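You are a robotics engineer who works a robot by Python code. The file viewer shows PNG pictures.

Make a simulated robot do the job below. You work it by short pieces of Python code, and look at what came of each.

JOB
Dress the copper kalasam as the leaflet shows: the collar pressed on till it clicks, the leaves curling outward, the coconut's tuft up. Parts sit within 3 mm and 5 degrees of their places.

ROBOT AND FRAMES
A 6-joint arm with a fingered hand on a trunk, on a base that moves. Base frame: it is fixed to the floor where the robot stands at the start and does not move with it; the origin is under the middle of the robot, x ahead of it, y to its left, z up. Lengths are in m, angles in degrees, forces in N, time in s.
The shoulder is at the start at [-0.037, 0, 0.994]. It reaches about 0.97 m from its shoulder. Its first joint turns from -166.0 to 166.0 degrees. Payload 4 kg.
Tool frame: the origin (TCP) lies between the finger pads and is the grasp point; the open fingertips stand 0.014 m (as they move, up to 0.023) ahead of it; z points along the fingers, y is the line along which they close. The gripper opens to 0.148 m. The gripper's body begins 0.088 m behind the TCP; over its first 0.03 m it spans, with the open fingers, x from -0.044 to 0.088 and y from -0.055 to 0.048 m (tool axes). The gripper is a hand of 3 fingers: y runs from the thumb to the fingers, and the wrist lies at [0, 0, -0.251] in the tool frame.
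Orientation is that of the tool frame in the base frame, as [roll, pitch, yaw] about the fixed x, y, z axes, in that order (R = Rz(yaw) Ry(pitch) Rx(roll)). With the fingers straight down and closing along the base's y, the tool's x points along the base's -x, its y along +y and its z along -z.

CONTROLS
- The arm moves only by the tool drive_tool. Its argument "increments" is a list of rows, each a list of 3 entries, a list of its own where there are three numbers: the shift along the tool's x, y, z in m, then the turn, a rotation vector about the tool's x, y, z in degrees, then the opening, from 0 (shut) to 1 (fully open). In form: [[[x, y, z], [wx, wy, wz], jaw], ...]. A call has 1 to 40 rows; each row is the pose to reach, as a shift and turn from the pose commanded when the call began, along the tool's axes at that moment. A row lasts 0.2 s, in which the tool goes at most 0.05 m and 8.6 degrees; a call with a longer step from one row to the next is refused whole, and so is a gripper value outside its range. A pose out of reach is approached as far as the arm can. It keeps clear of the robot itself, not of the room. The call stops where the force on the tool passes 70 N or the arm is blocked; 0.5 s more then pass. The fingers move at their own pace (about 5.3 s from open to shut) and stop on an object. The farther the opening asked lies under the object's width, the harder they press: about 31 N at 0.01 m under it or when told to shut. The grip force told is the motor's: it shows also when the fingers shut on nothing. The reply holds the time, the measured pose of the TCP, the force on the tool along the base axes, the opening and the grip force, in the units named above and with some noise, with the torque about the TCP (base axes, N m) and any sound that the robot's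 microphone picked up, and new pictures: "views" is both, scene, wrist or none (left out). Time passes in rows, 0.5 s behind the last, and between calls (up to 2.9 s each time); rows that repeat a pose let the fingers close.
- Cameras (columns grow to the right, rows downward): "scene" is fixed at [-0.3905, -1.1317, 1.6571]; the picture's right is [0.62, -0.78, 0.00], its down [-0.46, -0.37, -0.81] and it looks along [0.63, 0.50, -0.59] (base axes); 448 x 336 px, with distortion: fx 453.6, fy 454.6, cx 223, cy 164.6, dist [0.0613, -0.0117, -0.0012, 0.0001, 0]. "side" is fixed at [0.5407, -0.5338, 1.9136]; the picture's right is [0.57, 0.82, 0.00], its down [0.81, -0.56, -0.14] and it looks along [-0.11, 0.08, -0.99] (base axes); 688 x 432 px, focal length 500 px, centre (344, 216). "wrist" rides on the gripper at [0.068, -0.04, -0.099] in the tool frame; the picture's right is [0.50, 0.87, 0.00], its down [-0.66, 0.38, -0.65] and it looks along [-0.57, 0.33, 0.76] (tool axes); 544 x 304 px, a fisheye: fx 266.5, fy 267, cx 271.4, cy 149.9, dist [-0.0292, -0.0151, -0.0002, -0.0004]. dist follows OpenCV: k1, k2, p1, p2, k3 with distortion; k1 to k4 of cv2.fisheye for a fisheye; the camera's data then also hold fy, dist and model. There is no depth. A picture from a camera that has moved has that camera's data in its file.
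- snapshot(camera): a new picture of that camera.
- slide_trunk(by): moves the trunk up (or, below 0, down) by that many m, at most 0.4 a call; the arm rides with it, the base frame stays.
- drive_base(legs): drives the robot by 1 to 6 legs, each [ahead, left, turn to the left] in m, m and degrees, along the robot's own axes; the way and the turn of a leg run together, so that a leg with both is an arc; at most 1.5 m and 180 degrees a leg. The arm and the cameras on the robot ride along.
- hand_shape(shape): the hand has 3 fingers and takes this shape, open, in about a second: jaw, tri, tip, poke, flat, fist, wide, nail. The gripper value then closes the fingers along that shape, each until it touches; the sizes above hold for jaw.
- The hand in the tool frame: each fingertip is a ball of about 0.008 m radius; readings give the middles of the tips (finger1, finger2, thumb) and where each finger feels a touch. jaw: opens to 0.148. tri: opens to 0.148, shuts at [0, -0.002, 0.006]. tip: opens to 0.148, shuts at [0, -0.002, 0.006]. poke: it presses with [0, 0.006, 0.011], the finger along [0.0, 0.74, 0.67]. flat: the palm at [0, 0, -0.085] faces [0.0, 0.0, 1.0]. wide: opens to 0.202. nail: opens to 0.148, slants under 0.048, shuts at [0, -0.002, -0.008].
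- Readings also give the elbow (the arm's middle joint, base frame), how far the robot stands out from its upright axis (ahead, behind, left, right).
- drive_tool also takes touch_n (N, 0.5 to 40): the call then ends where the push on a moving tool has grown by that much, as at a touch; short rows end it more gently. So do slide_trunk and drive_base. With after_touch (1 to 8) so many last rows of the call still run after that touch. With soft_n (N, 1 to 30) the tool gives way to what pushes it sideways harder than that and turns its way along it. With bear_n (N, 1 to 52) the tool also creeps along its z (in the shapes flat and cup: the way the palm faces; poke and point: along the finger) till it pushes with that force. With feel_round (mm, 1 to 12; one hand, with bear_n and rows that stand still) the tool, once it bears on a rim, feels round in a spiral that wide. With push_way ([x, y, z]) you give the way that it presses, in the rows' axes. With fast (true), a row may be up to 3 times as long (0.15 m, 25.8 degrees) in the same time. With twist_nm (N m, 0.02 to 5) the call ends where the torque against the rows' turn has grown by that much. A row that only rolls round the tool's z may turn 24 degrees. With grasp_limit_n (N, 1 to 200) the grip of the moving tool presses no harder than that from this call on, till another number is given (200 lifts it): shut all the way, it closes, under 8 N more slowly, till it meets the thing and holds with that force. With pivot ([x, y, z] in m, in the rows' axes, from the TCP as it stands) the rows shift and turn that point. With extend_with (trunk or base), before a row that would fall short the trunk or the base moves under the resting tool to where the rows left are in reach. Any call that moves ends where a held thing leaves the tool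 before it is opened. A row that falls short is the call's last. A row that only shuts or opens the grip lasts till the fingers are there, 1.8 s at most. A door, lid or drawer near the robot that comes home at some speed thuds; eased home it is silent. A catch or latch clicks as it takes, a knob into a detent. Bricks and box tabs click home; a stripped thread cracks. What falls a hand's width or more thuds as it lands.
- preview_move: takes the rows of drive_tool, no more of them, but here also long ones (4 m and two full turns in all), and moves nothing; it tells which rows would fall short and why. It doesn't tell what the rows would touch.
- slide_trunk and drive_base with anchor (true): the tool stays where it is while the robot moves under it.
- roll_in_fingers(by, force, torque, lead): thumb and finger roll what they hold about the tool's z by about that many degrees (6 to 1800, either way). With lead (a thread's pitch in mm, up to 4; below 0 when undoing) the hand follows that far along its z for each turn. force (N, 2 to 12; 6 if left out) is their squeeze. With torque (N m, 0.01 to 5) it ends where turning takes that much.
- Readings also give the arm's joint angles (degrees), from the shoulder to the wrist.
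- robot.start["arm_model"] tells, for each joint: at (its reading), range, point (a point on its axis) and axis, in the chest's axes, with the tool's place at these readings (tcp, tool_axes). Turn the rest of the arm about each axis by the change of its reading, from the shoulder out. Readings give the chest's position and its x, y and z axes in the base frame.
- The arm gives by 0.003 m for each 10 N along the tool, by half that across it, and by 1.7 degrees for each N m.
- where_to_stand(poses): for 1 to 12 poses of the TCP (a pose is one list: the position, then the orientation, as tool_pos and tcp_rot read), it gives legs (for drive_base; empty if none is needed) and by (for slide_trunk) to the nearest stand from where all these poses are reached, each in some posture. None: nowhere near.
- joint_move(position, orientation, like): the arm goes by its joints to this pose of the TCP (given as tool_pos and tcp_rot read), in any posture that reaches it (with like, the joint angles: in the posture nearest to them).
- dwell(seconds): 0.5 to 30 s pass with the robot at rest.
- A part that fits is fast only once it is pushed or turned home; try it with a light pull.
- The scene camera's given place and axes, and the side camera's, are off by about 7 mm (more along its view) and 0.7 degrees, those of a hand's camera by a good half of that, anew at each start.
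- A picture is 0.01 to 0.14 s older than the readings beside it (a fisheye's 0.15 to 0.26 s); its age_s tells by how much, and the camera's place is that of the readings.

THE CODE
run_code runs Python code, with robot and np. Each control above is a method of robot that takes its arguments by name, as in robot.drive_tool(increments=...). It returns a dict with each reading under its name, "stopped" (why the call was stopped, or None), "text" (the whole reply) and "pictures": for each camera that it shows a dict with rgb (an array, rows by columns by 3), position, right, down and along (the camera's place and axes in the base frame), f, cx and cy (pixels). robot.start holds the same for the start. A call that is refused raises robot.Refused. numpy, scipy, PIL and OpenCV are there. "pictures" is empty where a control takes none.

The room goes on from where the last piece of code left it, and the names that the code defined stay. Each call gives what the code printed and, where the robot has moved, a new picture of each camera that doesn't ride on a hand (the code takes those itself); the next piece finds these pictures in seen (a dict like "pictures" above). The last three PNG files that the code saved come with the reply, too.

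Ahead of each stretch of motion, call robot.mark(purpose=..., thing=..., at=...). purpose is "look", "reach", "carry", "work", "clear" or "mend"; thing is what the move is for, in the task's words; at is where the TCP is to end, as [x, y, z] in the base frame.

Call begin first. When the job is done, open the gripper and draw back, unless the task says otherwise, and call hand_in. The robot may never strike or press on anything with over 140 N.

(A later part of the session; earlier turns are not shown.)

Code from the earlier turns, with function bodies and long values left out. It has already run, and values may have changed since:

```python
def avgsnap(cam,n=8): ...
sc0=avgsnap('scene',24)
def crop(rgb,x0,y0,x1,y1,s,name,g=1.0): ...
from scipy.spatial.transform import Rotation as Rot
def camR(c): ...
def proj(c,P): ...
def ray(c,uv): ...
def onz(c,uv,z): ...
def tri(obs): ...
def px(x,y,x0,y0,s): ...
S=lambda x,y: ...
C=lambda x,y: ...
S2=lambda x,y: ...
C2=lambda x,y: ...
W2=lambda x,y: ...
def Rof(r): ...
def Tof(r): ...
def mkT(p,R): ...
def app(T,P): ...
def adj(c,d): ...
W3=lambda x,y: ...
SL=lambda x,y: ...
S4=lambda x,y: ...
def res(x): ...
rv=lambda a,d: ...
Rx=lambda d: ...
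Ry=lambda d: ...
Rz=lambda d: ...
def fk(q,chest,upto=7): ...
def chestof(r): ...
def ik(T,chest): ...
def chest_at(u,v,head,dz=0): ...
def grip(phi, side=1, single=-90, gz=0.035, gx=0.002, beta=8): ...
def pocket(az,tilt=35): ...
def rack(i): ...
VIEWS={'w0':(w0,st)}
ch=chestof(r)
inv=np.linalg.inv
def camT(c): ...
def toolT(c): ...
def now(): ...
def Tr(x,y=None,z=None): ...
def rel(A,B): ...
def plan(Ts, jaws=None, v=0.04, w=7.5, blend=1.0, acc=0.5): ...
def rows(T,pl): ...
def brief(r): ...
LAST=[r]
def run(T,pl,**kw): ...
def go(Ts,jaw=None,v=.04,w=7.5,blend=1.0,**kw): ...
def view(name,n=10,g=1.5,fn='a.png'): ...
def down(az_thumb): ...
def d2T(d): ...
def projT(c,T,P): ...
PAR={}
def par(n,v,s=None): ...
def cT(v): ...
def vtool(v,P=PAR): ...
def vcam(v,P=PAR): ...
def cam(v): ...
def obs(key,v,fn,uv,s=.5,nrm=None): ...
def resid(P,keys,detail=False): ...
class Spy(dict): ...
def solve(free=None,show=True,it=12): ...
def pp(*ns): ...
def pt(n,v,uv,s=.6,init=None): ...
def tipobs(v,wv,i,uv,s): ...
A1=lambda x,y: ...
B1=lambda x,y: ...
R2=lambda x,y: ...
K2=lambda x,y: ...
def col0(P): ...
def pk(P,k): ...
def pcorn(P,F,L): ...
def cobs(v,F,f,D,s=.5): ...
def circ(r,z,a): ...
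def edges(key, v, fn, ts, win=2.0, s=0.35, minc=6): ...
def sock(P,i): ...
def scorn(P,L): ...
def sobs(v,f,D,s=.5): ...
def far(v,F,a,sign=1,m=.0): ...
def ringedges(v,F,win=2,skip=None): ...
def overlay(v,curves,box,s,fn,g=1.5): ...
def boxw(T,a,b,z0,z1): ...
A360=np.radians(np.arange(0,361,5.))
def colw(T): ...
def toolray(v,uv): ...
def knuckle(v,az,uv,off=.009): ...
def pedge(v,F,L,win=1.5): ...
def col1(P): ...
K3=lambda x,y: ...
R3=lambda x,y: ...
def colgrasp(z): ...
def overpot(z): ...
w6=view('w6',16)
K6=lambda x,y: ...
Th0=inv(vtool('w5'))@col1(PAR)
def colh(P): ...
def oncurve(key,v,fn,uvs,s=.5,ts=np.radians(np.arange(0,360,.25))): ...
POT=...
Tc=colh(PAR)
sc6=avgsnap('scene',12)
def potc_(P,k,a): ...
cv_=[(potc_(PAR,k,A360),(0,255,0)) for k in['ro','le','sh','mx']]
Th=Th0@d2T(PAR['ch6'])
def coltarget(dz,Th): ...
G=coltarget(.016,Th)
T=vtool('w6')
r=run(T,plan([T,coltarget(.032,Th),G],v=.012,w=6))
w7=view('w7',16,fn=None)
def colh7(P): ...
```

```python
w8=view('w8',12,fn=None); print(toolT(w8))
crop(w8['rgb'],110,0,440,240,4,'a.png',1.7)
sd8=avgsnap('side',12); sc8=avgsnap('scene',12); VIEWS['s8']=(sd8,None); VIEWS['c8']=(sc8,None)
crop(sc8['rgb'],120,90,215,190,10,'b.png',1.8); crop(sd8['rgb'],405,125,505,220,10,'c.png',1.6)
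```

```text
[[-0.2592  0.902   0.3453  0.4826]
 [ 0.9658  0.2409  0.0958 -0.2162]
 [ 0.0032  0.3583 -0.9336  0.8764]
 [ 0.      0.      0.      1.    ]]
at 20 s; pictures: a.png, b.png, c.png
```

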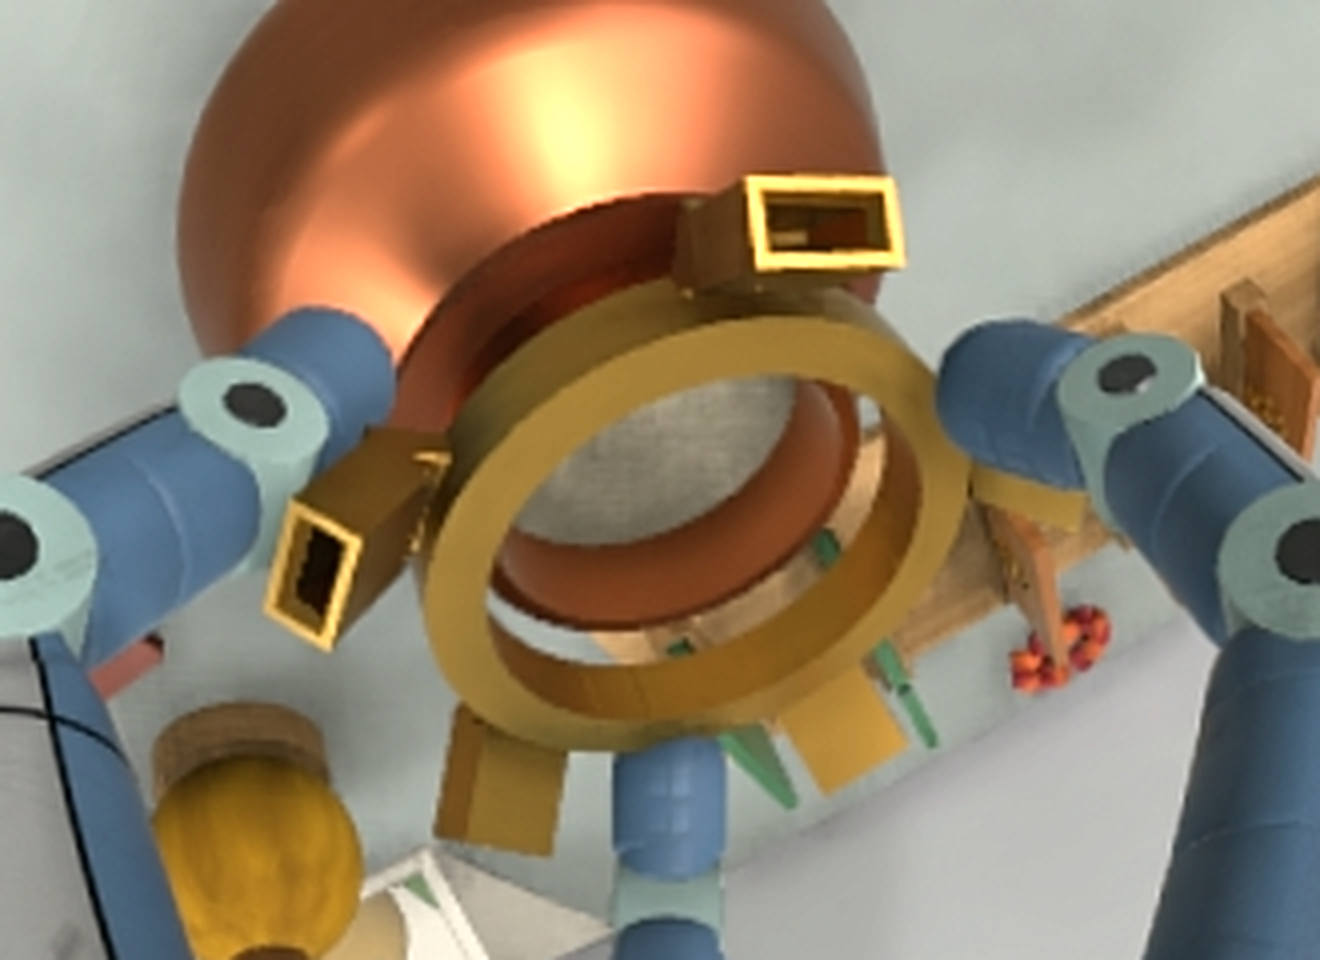

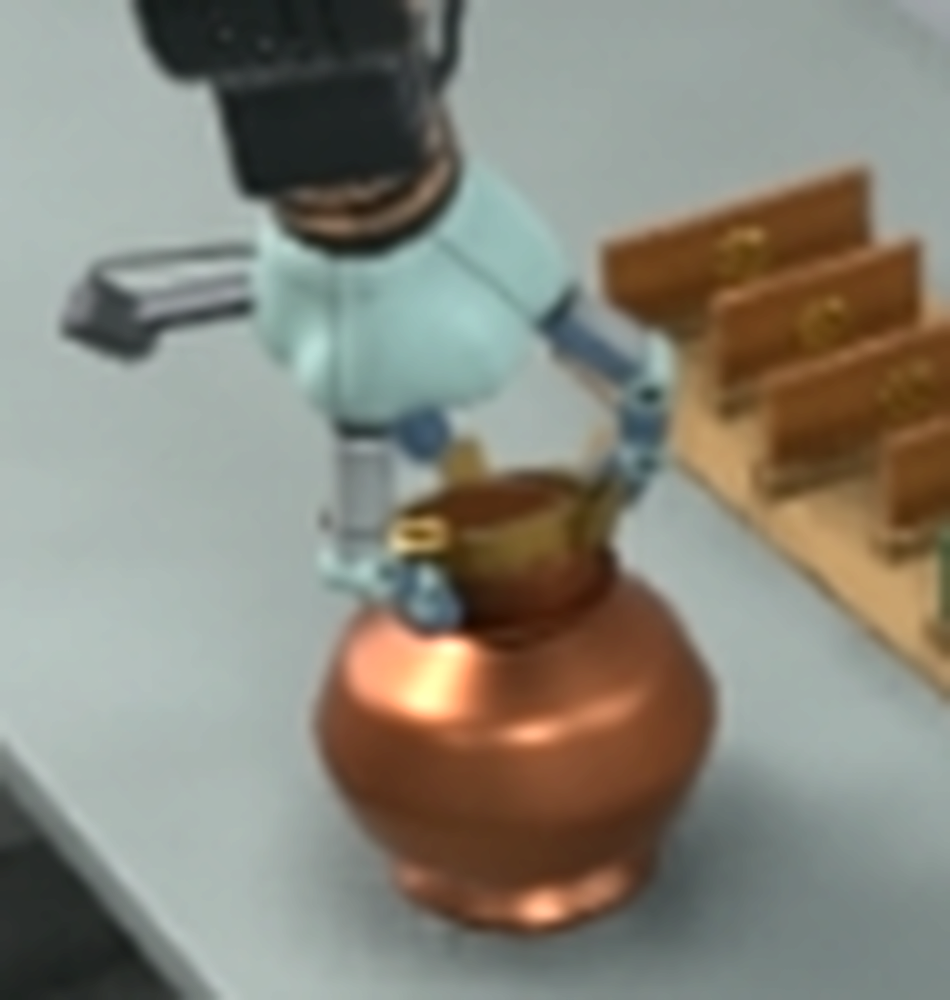

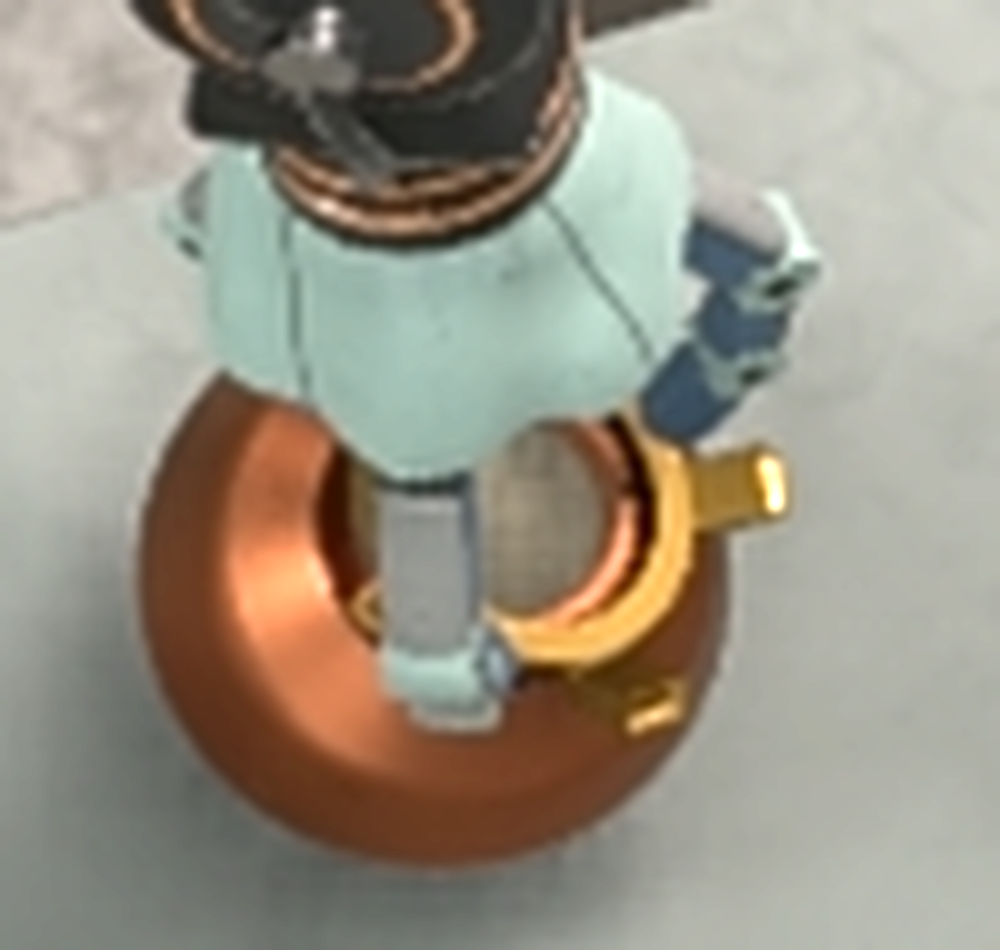

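```python
K7=lambda x,y:px(x,y,150,30,6)
cobs('w7',colh7,K7,{(1,1,1):(875,84),(1,1,-1):(1101,86),(1,-1,-1):(1120,220),(1,-1,1):(895,226),(2,1,-1):(201,568),(2,1,1):(155,740),(2,-1,1):(255,800),(2,-1,-1):(305,629),(3,-1,1):(588,1106),(3,1,-1):(412,1074),(4,-1,-1):(1004,1013),(4,-1,1):(1124,939)})
solve(['ch7'])
ringedges('w7',colh7,1.5,skip=lambda a:((a>np.radians(15))&(a<np.radians(55)))|((a>np.radians(235))&(a<np.radians(270))))
POT.update({('w7','ro'):[K7(*p) for p in[(520,722),(580,755),(660,768),(760,753),(860,712),(940,660),(1010,585),(1045,510),(1050,450)]],('w7','le'):[K7(*p) for p in[(375,340),(410,277),(470,212),(560,155),(660,118),(750,107)]]})
def potfit(free=None):
    for it in range(2):
        for (v,k),L in POT.items(): oncurve('pot'+k,v,(lambda P,a,k=k:potc_(P,k,a)),L,1. if k in('sh','mx') else .5)
        solve(free,show=it==1)
pt('ring','w7',K7(1350,795),1.)
potfit(); pp('pot','pot2','d_w7','d_w6','dW','p_ring')
Tc=colh7(PAR); print(Tc,np.degrees(np.arccos(Tc[2,2])),Tc[:3,3]-PAR['pot'][:3]); print(w7['age_s'],sd8['age_s'],sc8['age_s'])
print(app(inv(Tc)@vtool('w7'),r['fingertips']))
cv_=colw(Tc)+[(potc_(PAR,k,A360),(0,255,0)) for k in['ro','le']]
overlay('w7',cv_,(150,30,400,230),6,'a.png'); overlay('c8',cv_,(145,120,200,170),18,'b.png',2.); overlay('s8',cv_,(425,150,495,210),16,'c.png')
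```

```text
rms 0.74 bad {}
rms 0.73 bad {('lidD', 'c0'): 1.9, ('p6n', 'w0'): 2.6, ('p5n', 'w0'): 3.9, ('p4n', 'w0'): 1.8, ('p4n', 'c0'): 3.0, ('wt', 'w0'): 1.8, ('tip2', 'w1'): 1.9, (('pe', 4, 1, 1), 'w2'): 2.1}
pot [ 0.4908 -0.2133  0.8618  0.0274  0.0241  0.0185  0.0368] +- [0.0006 0.0004 0.0007 0.0002 0.0004 0.0005 0.0002]
pot2 [0.0284 0.0539 0.0437 0.0666 0.071 ] +- [0.0003 0.0013 0.0027 0.0008 0.0038]
d_w7 [ 0.0006  0.0007  0.0009 -0.0001  0.0006 -0.0002] +- [0.0004 0.0003 0.0004 0.0015 0.0015 0.0015]
d_w6 [-0.001  -0.0001 -0.0008  0.0016 -0.0016 -0.0002] +- [0.0003 0.0004 0.0004 0.0013 0.0013 0.0012]
dW [-0.002  -0.0006 -0.0039 -0.      0.0003 -0.0005] +- [0.0004 0.0004 0.0005 0.0013 0.0014 0.0014]
p_ring [ 0.8956 -0.2378  0.7358] +- [0.0018 0.0012 0.002 ]
[[ 0.5452 -0.8367 -0.0517  0.4903]
 [ 0.8382  0.5431  0.0491 -0.2123]
 [-0.013  -0.0701  0.9975  0.8763]
 [ 0.      0.      0.      1.    ]] 4.08913586474602 [-0.0005  0.0009  0.0145]
0.217 0.055 0.024
[[ 0.0344  0.0137  0.0043]
 [-0.0129 -0.0377 -0.0002]
 [-0.0359  0.0326 -0.0203]]
at 20 s; pictures: a.png, b.png, c.png
```

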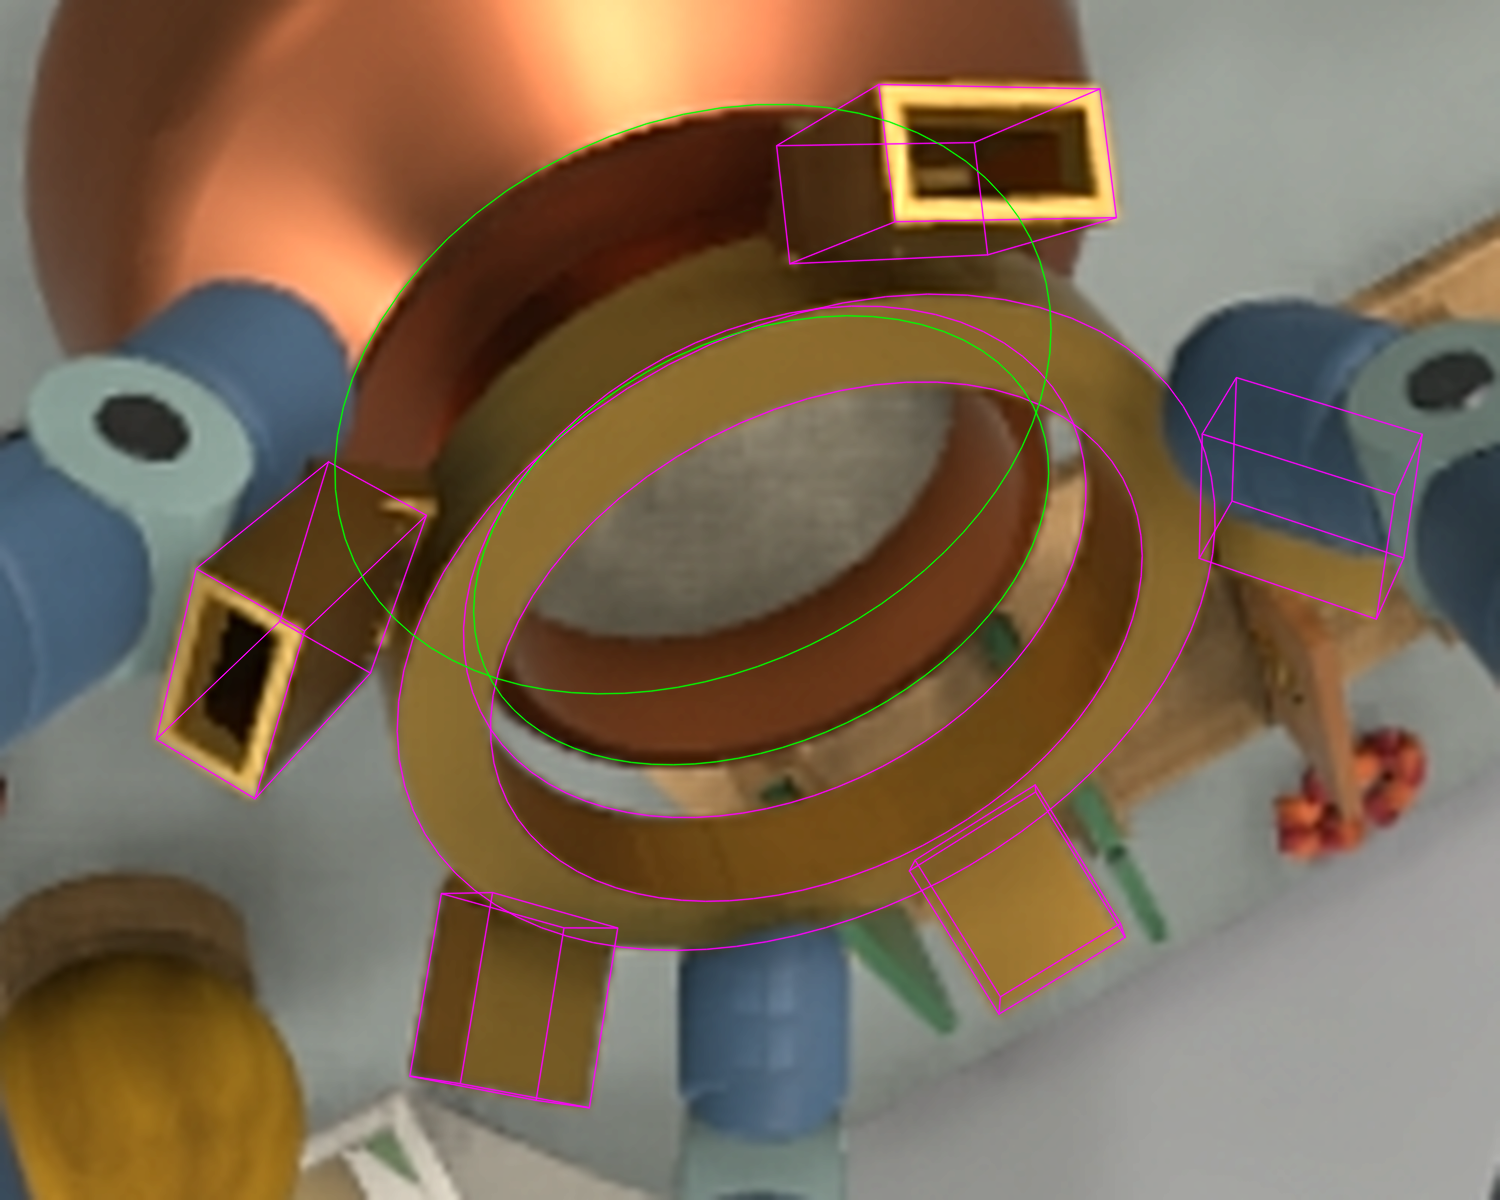

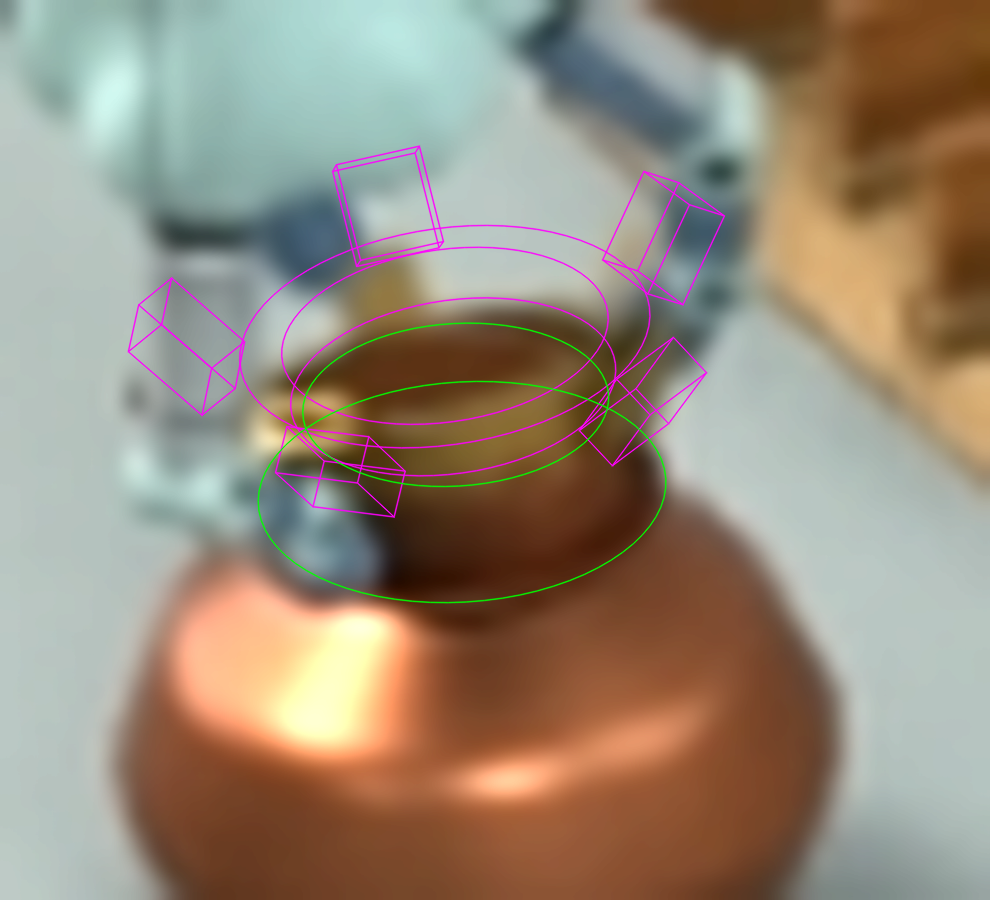

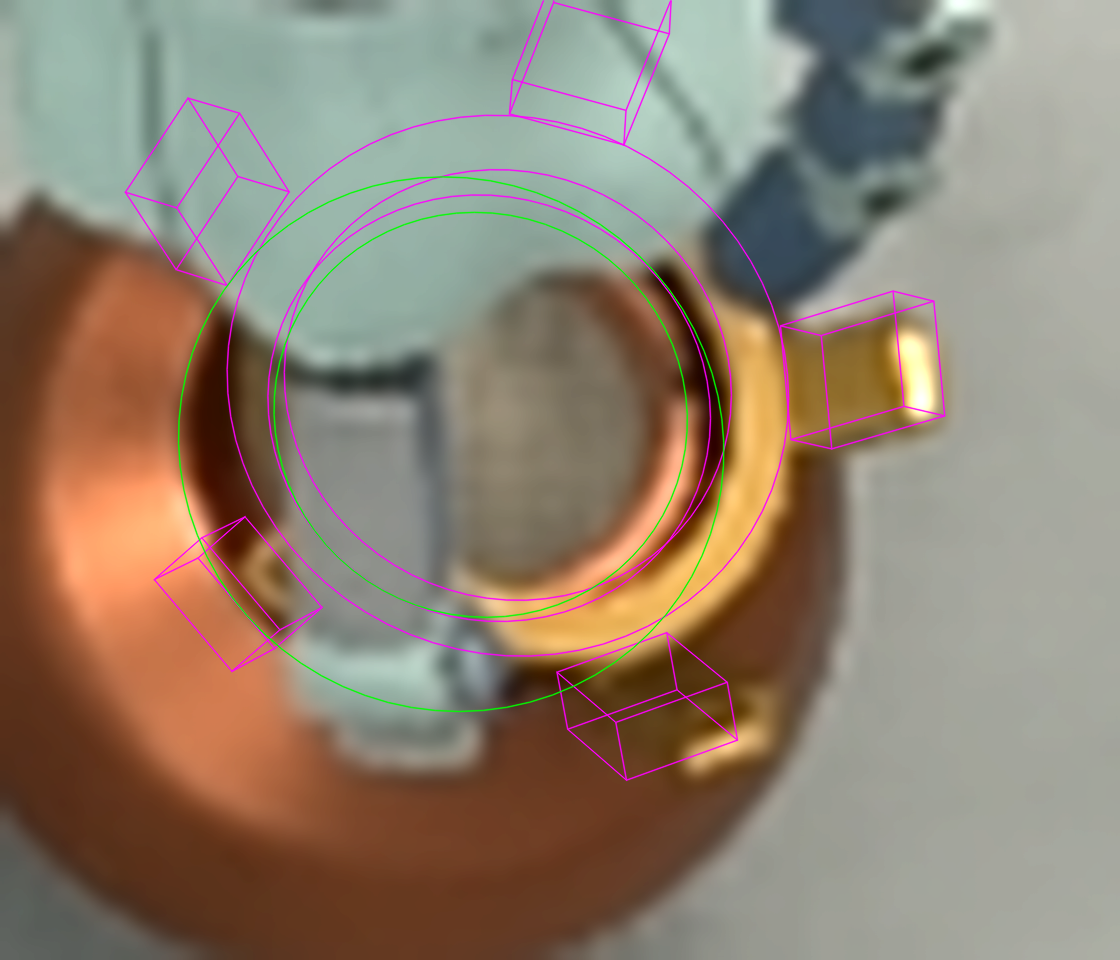

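```python
robot.mark(purpose='mend',thing='collar',at=list(map(float,r['tool_pos'])))
r=robot.dwell(seconds=.5); LAST[0]=r; brief(r)
w9=view('w9',12,fn=None); print(toolT(w9))
crop(w9['rgb'],150,10,400,210,6,'a.png',1.7)
sd9=avgsnap('side',12); sc9=avgsnap('scene',12); VIEWS['s9']=(sd9,None); VIEWS['c9']=(sc9,None)
crop(sc9['rgb'],120,90,215,190,10,'b.png',1.8); crop(sd9['rgb'],405,125,505,220,10,'c.png',1.6)
```

```text
t: 20.3 | tool_pos: [0.4836, -0.216, 0.8759] | tcp_rot: [159.1, -0.2, 105.0] | contact_force: [-0.1, -0.5, -0.9] | mean force: [-0.06, -1.83, 1.65] | wrist_torque: [0.01, 0.0, 0.03] | grip_width: 0.0597 | grip_force: 0.0 | fingertips: [[0.0316, 0.0192, 0.0058], [-0.0317, 0.0186, 0.0057], [0.0001, -0.0395, 0.0056]] | joint angles: [-40.5, 6.9, 0.0, 122.7, -24.8, 22.4, 27.0] | chest position: [-0.0028, -0.3655, 0.9989]
[[-0.2594  0.9024  0.344   0.4828]
 [ 0.9658  0.2413  0.0952 -0.216 ]
 [ 0.0029  0.357  -0.9341  0.876 ]
 [ 0.      0.      0.      1.    ]]
at 20 s; pictures: scene, side, a.png, b.png, c.png
```

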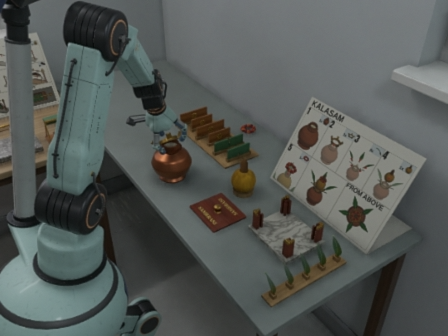

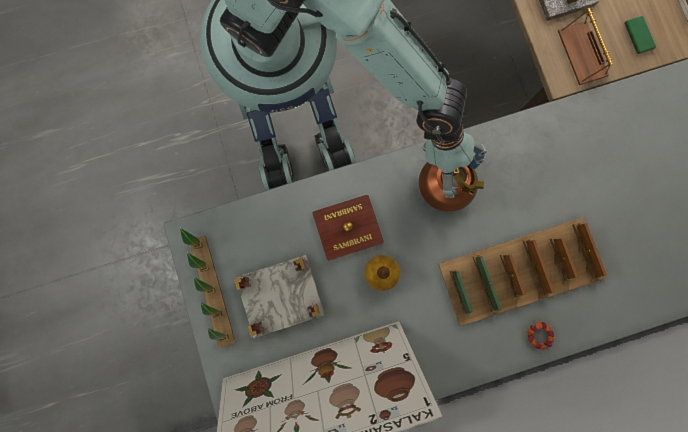

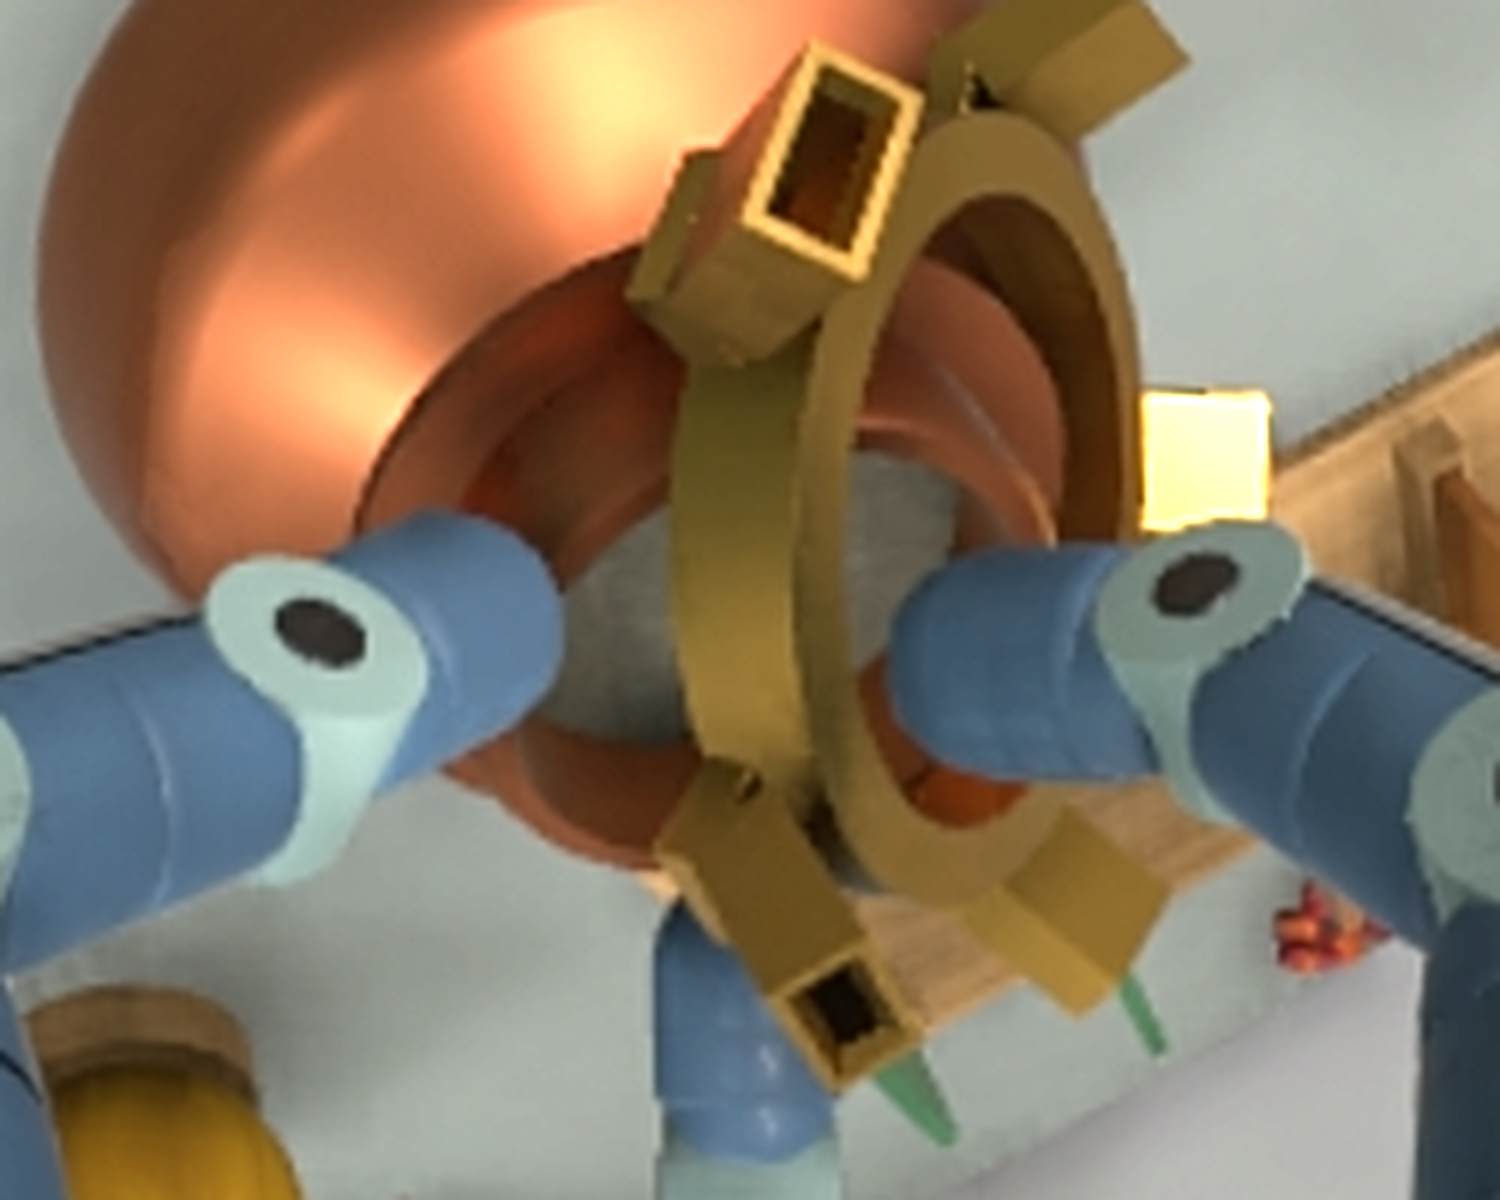

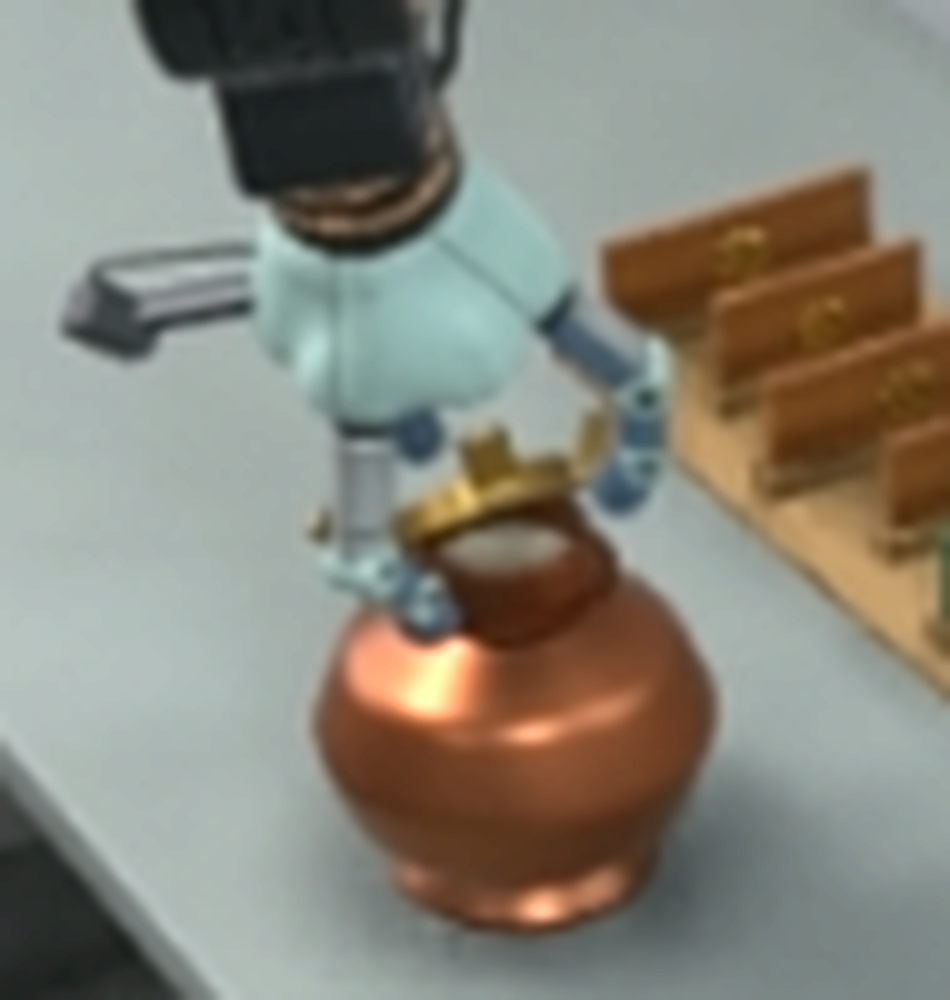

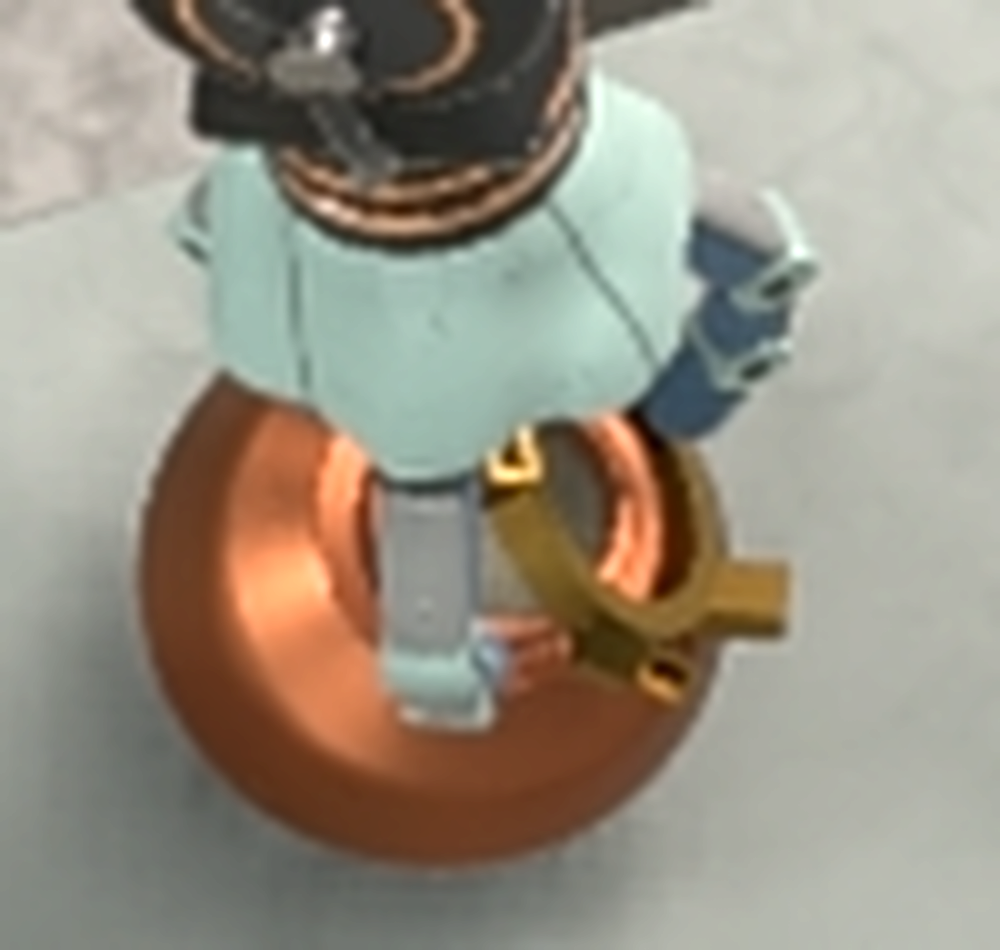

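```python
K9=lambda x,y:px(x,y,150,10,6)
par('c9',[*(PAR['pot'][:3]+[0,.015,0]),*Rot.from_matrix(rv([-1,.3,0],45)@Rz(55-10)).as_rotvec()])
def col9(P): return d2T(P['c9'])
cobs('w9',col9,K9,{(2,1,-1):(812,40),(2,1,1):(740,220),(2,-1,1):(864,283),(2,-1,-1):(926,94),(3,1,-1):(768,1000),(3,1,1):(836,1093),(3,-1,1):(922,1043),(3,-1,-1):(864,934),(4,-1,-1):(1116,985),(4,-1,1):(1175,885),(4,1,-1):(1081,1016),(0,-1,1):(1271,397),(1,-1,-1):(1193,61)})
solve(['c9'],it=30)
ringedges('w9',col9,1.5,skip=lambda a:(a>np.radians(290))|(a<np.radians(10)))
par('dpot9',[0,0])
POT9={'ro':[K9(*p) for p in[(520,822),(580,853),(640,868),(1050,520)]],'le':[K9(*p) for p in[(360,500),(395,425),(440,365),(520,297),(600,256),(960,268),(1020,335),(1055,410)]]}
for it in range(2):
    for k,L in POT9.items(): oncurve('pot'+k,'w9',(lambda P,a,k=k:potc_(P,k,a)+[*P['dpot9'],0]),L)
    solve(['c9','dpot9'])
pp('dpot9')
Tc=col9(PAR); print(Tc,'tilt',np.degrees(np.arccos(Tc[2,2])),'toward',np.degrees(np.arctan2(Tc[1,2],Tc[0,2])),Tc[:3,3]-PAR['pot'][:3])
print('tips rel pot',app(vtool('w9'),r['fingertips'])-PAR['pot'][:3]); print('tips in collar',app(inv(Tc)@vtool('w9'),r['fingertips']))
cv_=colw(Tc)+[(potc_(PAR,k,A360),(0,255,0)) for k in['ro','le','mx']]
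overlay('w9',cv_,(150,10,400,210),6,'a.png'); overlay('c9',cv_,(145,120,200,190),14,'b.png',2.); overlay('s9',cv_,(415,150,495,220),14,'c.png')
```

```text
rms 0.93 bad {}
rms 0.94 bad {('potro', 'w9'): 1.9}
rms 0.93 bad {('potro', 'w9'): 1.8}
dpot9 [-0.0004  0.0005] +- [0.0001 0.0001]
[[ 0.811  -0.5468  0.2083  0.4987]
 [ 0.287   0.6819  0.6728 -0.1888]
 [-0.5099 -0.4858  0.7099  0.8574]
 [ 0.      0.      0.      1.    ]] tilt 44.77141894591053 toward 72.79925374106851 [ 0.0079  0.0245 -0.0044]
tips rel pot [[ 0.0032  0.033   0.0158]
 [ 0.019  -0.0283  0.0155]
 [-0.0417 -0.0116 -0.0051]]
tips in collar [[-0.0117 -0.0015  0.0191]
 [-0.0163 -0.0518 -0.0191]
 [-0.0502  0.0028 -0.0351]]
at 20 s; pictures: a.png, b.png, c.png
```

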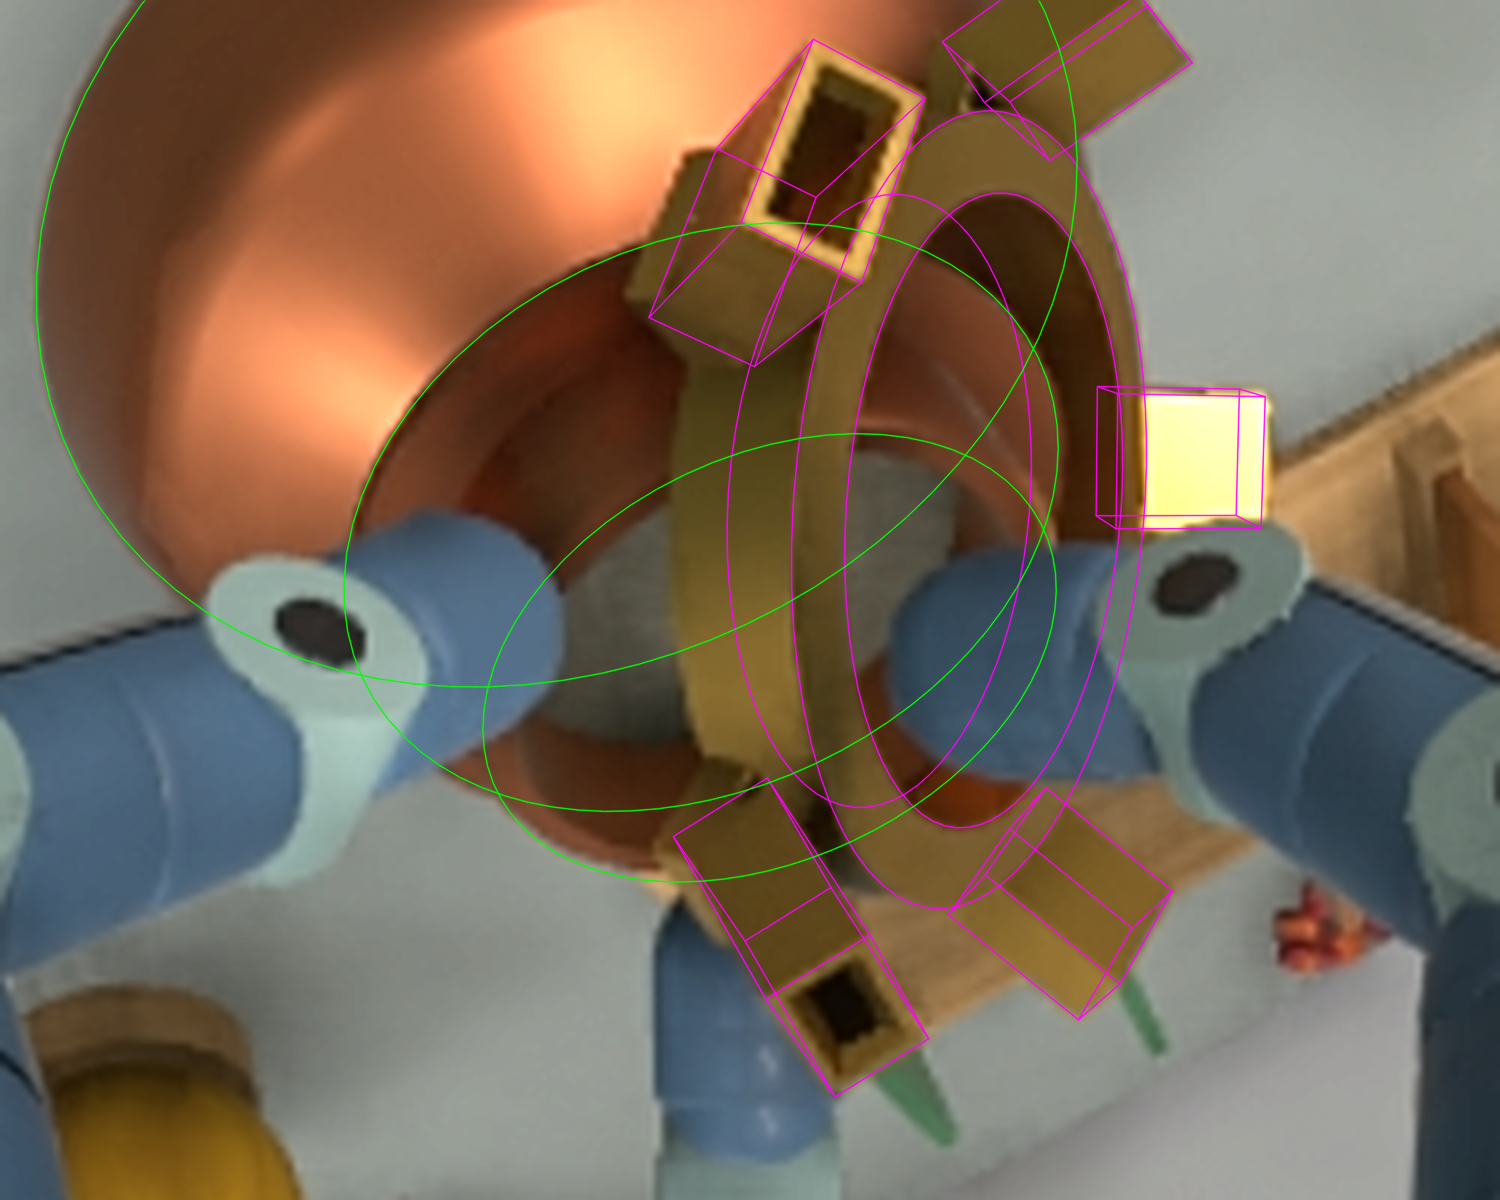

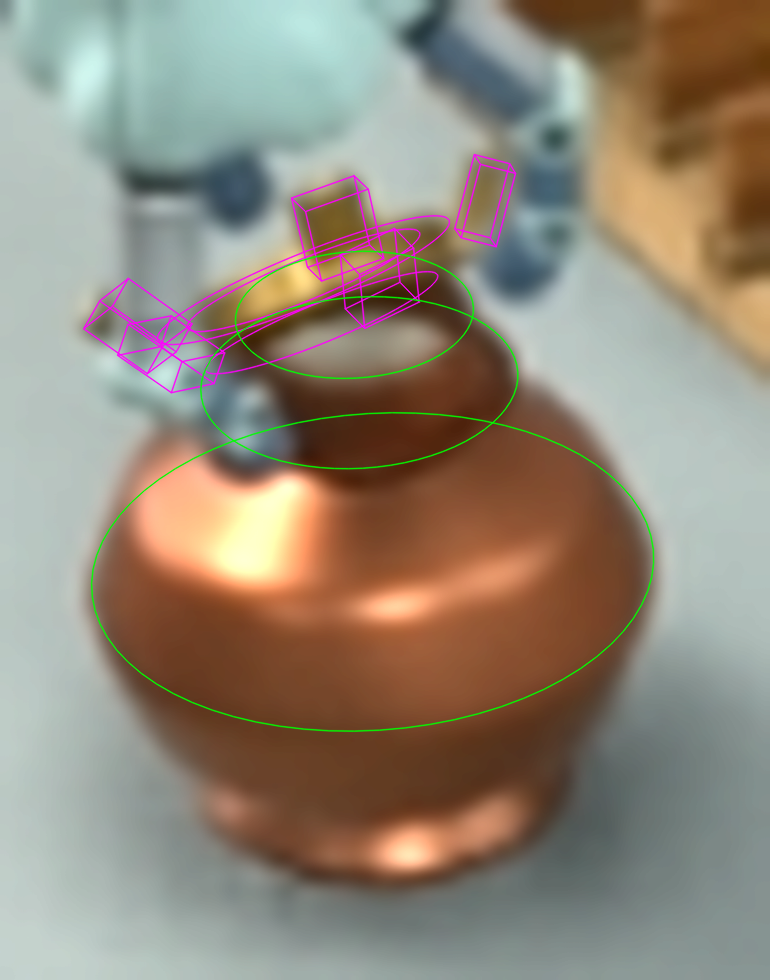

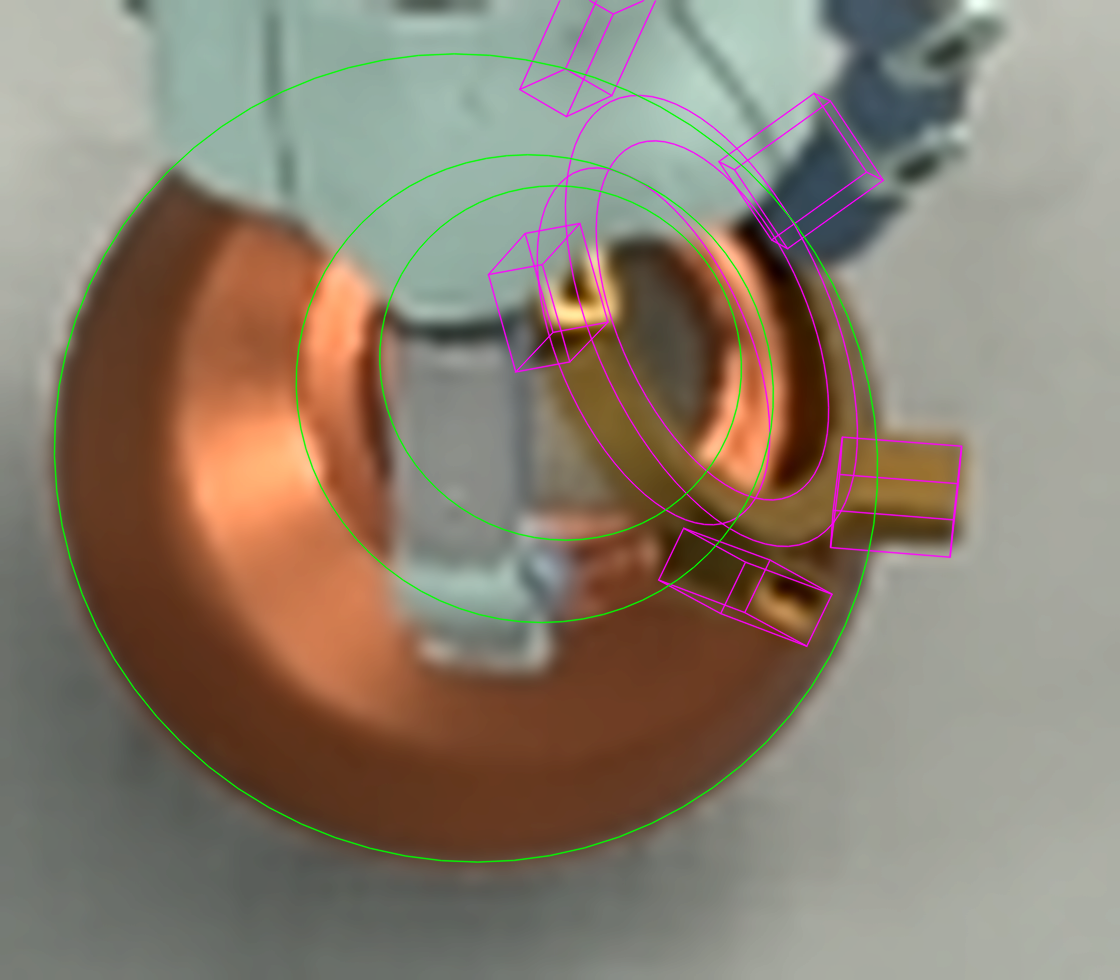

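```python
for v,L in [('w3',[(-90,W3(428,264)),(-90,W3(281,411)),(30,W3(1232,255)),(30,W3(1351,409))]),('w6',[(-90,K6(246,416)),(-90,W3(339,407)),(30,K6(1306,357)),(30,W3(1318,409))]),('w9',[(-90,K9(320,632)),(30,K9(1197,584))])]:
    print(v,np.round(np.hypot(*np.array(VIEWS[v][1]['fingertips'])[:,:2].T),4),[knuckle(v,a,uv) for a,uv in L])
def wallgrip(c=-.0075,z=-.005,az=108):
    R=down(az); return mkT(np.array([0,0,z])-R@[0,c,.006],R)
Gm=col9(PAR)@wallgrip(); print(Gm,ik(Gm,ch),ik(Gm@Tr(0,0,-.04),ch))
```

```text
w3 [0.0606 0.0604 0.0622] [array([ 0.065 , -0.0167]), array([ 0.0687, -0.0495]), array([ 0.0668, -0.0147]), array([ 0.0666, -0.0477])]
w6 [0.0468 0.0464 0.0454] [array([ 0.0488, -0.0162]), array([ 0.0634, -0.0457]), array([ 0.0581, -0.0133]), array([ 0.0633, -0.0457])]
w9 [0.037  0.0368 0.0395] [array([ 0.0381, -0.0171]), array([ 0.0394, -0.0118])]
[[ 0.6023  0.7706 -0.2083  0.5047]
 [ 0.4837 -0.5599 -0.6728 -0.1923]
 [-0.6351  0.3045 -0.7099  0.8603]
 [ 0.      0.      0.      1.    ]] (array([-52.5698,  46.1264,   0.    ,  68.368 , -33.5464,  97.9309,  87.3383]), np.float64(0.6385616762445545)) (array([-54.5128,  48.3198,   0.    ,  59.4763, -33.2763, 104.5215,  85.1229]), np.float64(0.663070364102187))
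at 20 s; pictures: none, as the robot has not moved
```

```python
from scipy.spatial import cKDTree
def handpts(jaw):
    r_=.008+.074*jaw; pts_=[]; rad=[]
    K=np.array([[r_,.006,.008],[r_+.003+max(0,.03-r_)*.4,-.017,.0095],[min(.068,max(r_+.02,.04)),-.047,.011],[.035,-.095,.012]])
    for az in(30,150,-90):
        for a,b in zip(K,K[1:]):
            for t in np.linspace(0,1,8):
                q=a+(b-a)*t; pts_.append(Rz(az)@[q[0],0,q[1]]); rad.append(q[2])
    for p,q in [([0,0,-.135],.05),([.07,-.04,-.105],.022),([0,0,-.19],.04),([0,0,-.251],.06)]: pts_.append(p); rad.append(q)
    return np.array(pts_),np.array(rad)
def colpts(T):
    g=PAR['cg']; P=[circ(r_,z,A360) for r_ in(g[0],g[1],.033) for z in(0,-.0055,-.011)]
    B=np.array([[x,y,z] for x in np.linspace(-g[7],g[7],4) for y in np.linspace(-g[6],g[6],6) for z in np.linspace(-.02,0,8)])
    return app(T,np.concatenate(P+[app(pk(PAR,k),B) for k in range(5)]))
def potpts():
    K=np.array([[.024,0],[.0275,0],[.0285,-.0185],[.037,-.0185],[.037,-.024],[.034,-.028],[.054,-.0437],[.067,-.071],[.045,-.13]])
    return np.concatenate([circ(*(a+(b-a)*t),A360) for a,b in zip(K,K[1:]) for t in np.linspace(0,1,6)])+PAR['pot'][:3]
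def clear(pl,clouds):
    trees={k:cKDTree(v) for k,v in clouds.items()}; out={k:[] for k in clouds}
    for T,j in pl:
        p,rad=handpts(j); p=app(T,p)
        for k in trees: d=trees[k].query(p)[0]-rad; out[k].append(int(round(d.min()*1000)))
    for k in out: print(k,out[k])
T=vtool('w9'); Ts=[T,Tr(0,0,.042)@T,Gm@Tr(0,0,-.045),Gm@Tr(0,0,-.012)]
pl=plan(Ts,[.45,.68,.76,.76],v=.02,w=7)
clear(plan(Ts+[Gm],[.45,.68,.76,.76,.76],v=.008,w=3),{'collar':colpts(col9(PAR)),'pot':potpts()})
clear([(Gm,j) for j in(.76,.65,.6,.55,.5,.43)],{'collar':colpts(col9(PAR)),'pot':potpts()})
print(len(pl),robot.preview_move(increments=rows(T,pl))['text'])
```

```text
collar [17, 22, 25, 28, 32, 35, 35, 34, 33, 31, 28, 24, 21, 17, 14, 10, 7, 5, 3, 3, 4, 6, 7, 8, 10, 12, 14, 18, 21, 25, 28, 25, 19, 14, 10, 8, 8, 8]
pot [9, 13, 17, 23, 29, 35, 36, 35, 34, 33, 32, 32, 31, 31, 30, 30, 30, 31, 31, 32, 32, 33, 35, 36, 38, 40, 42, 43, 44, 46, 47, 45, 39, 33, 28, 21, 15, 13]
collar [8, 3, 0, -3, -6, -7]
pot [13, 11, 9, 6, 3, -2]
17 every row is in reach
fingertips at the last pose, as now bent (base frame): [[0.546, -0.182, 0.846], [0.501, -0.217, 0.893], [0.471, -0.163, 0.849]]
at 20 s; pictures: scene, side
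```

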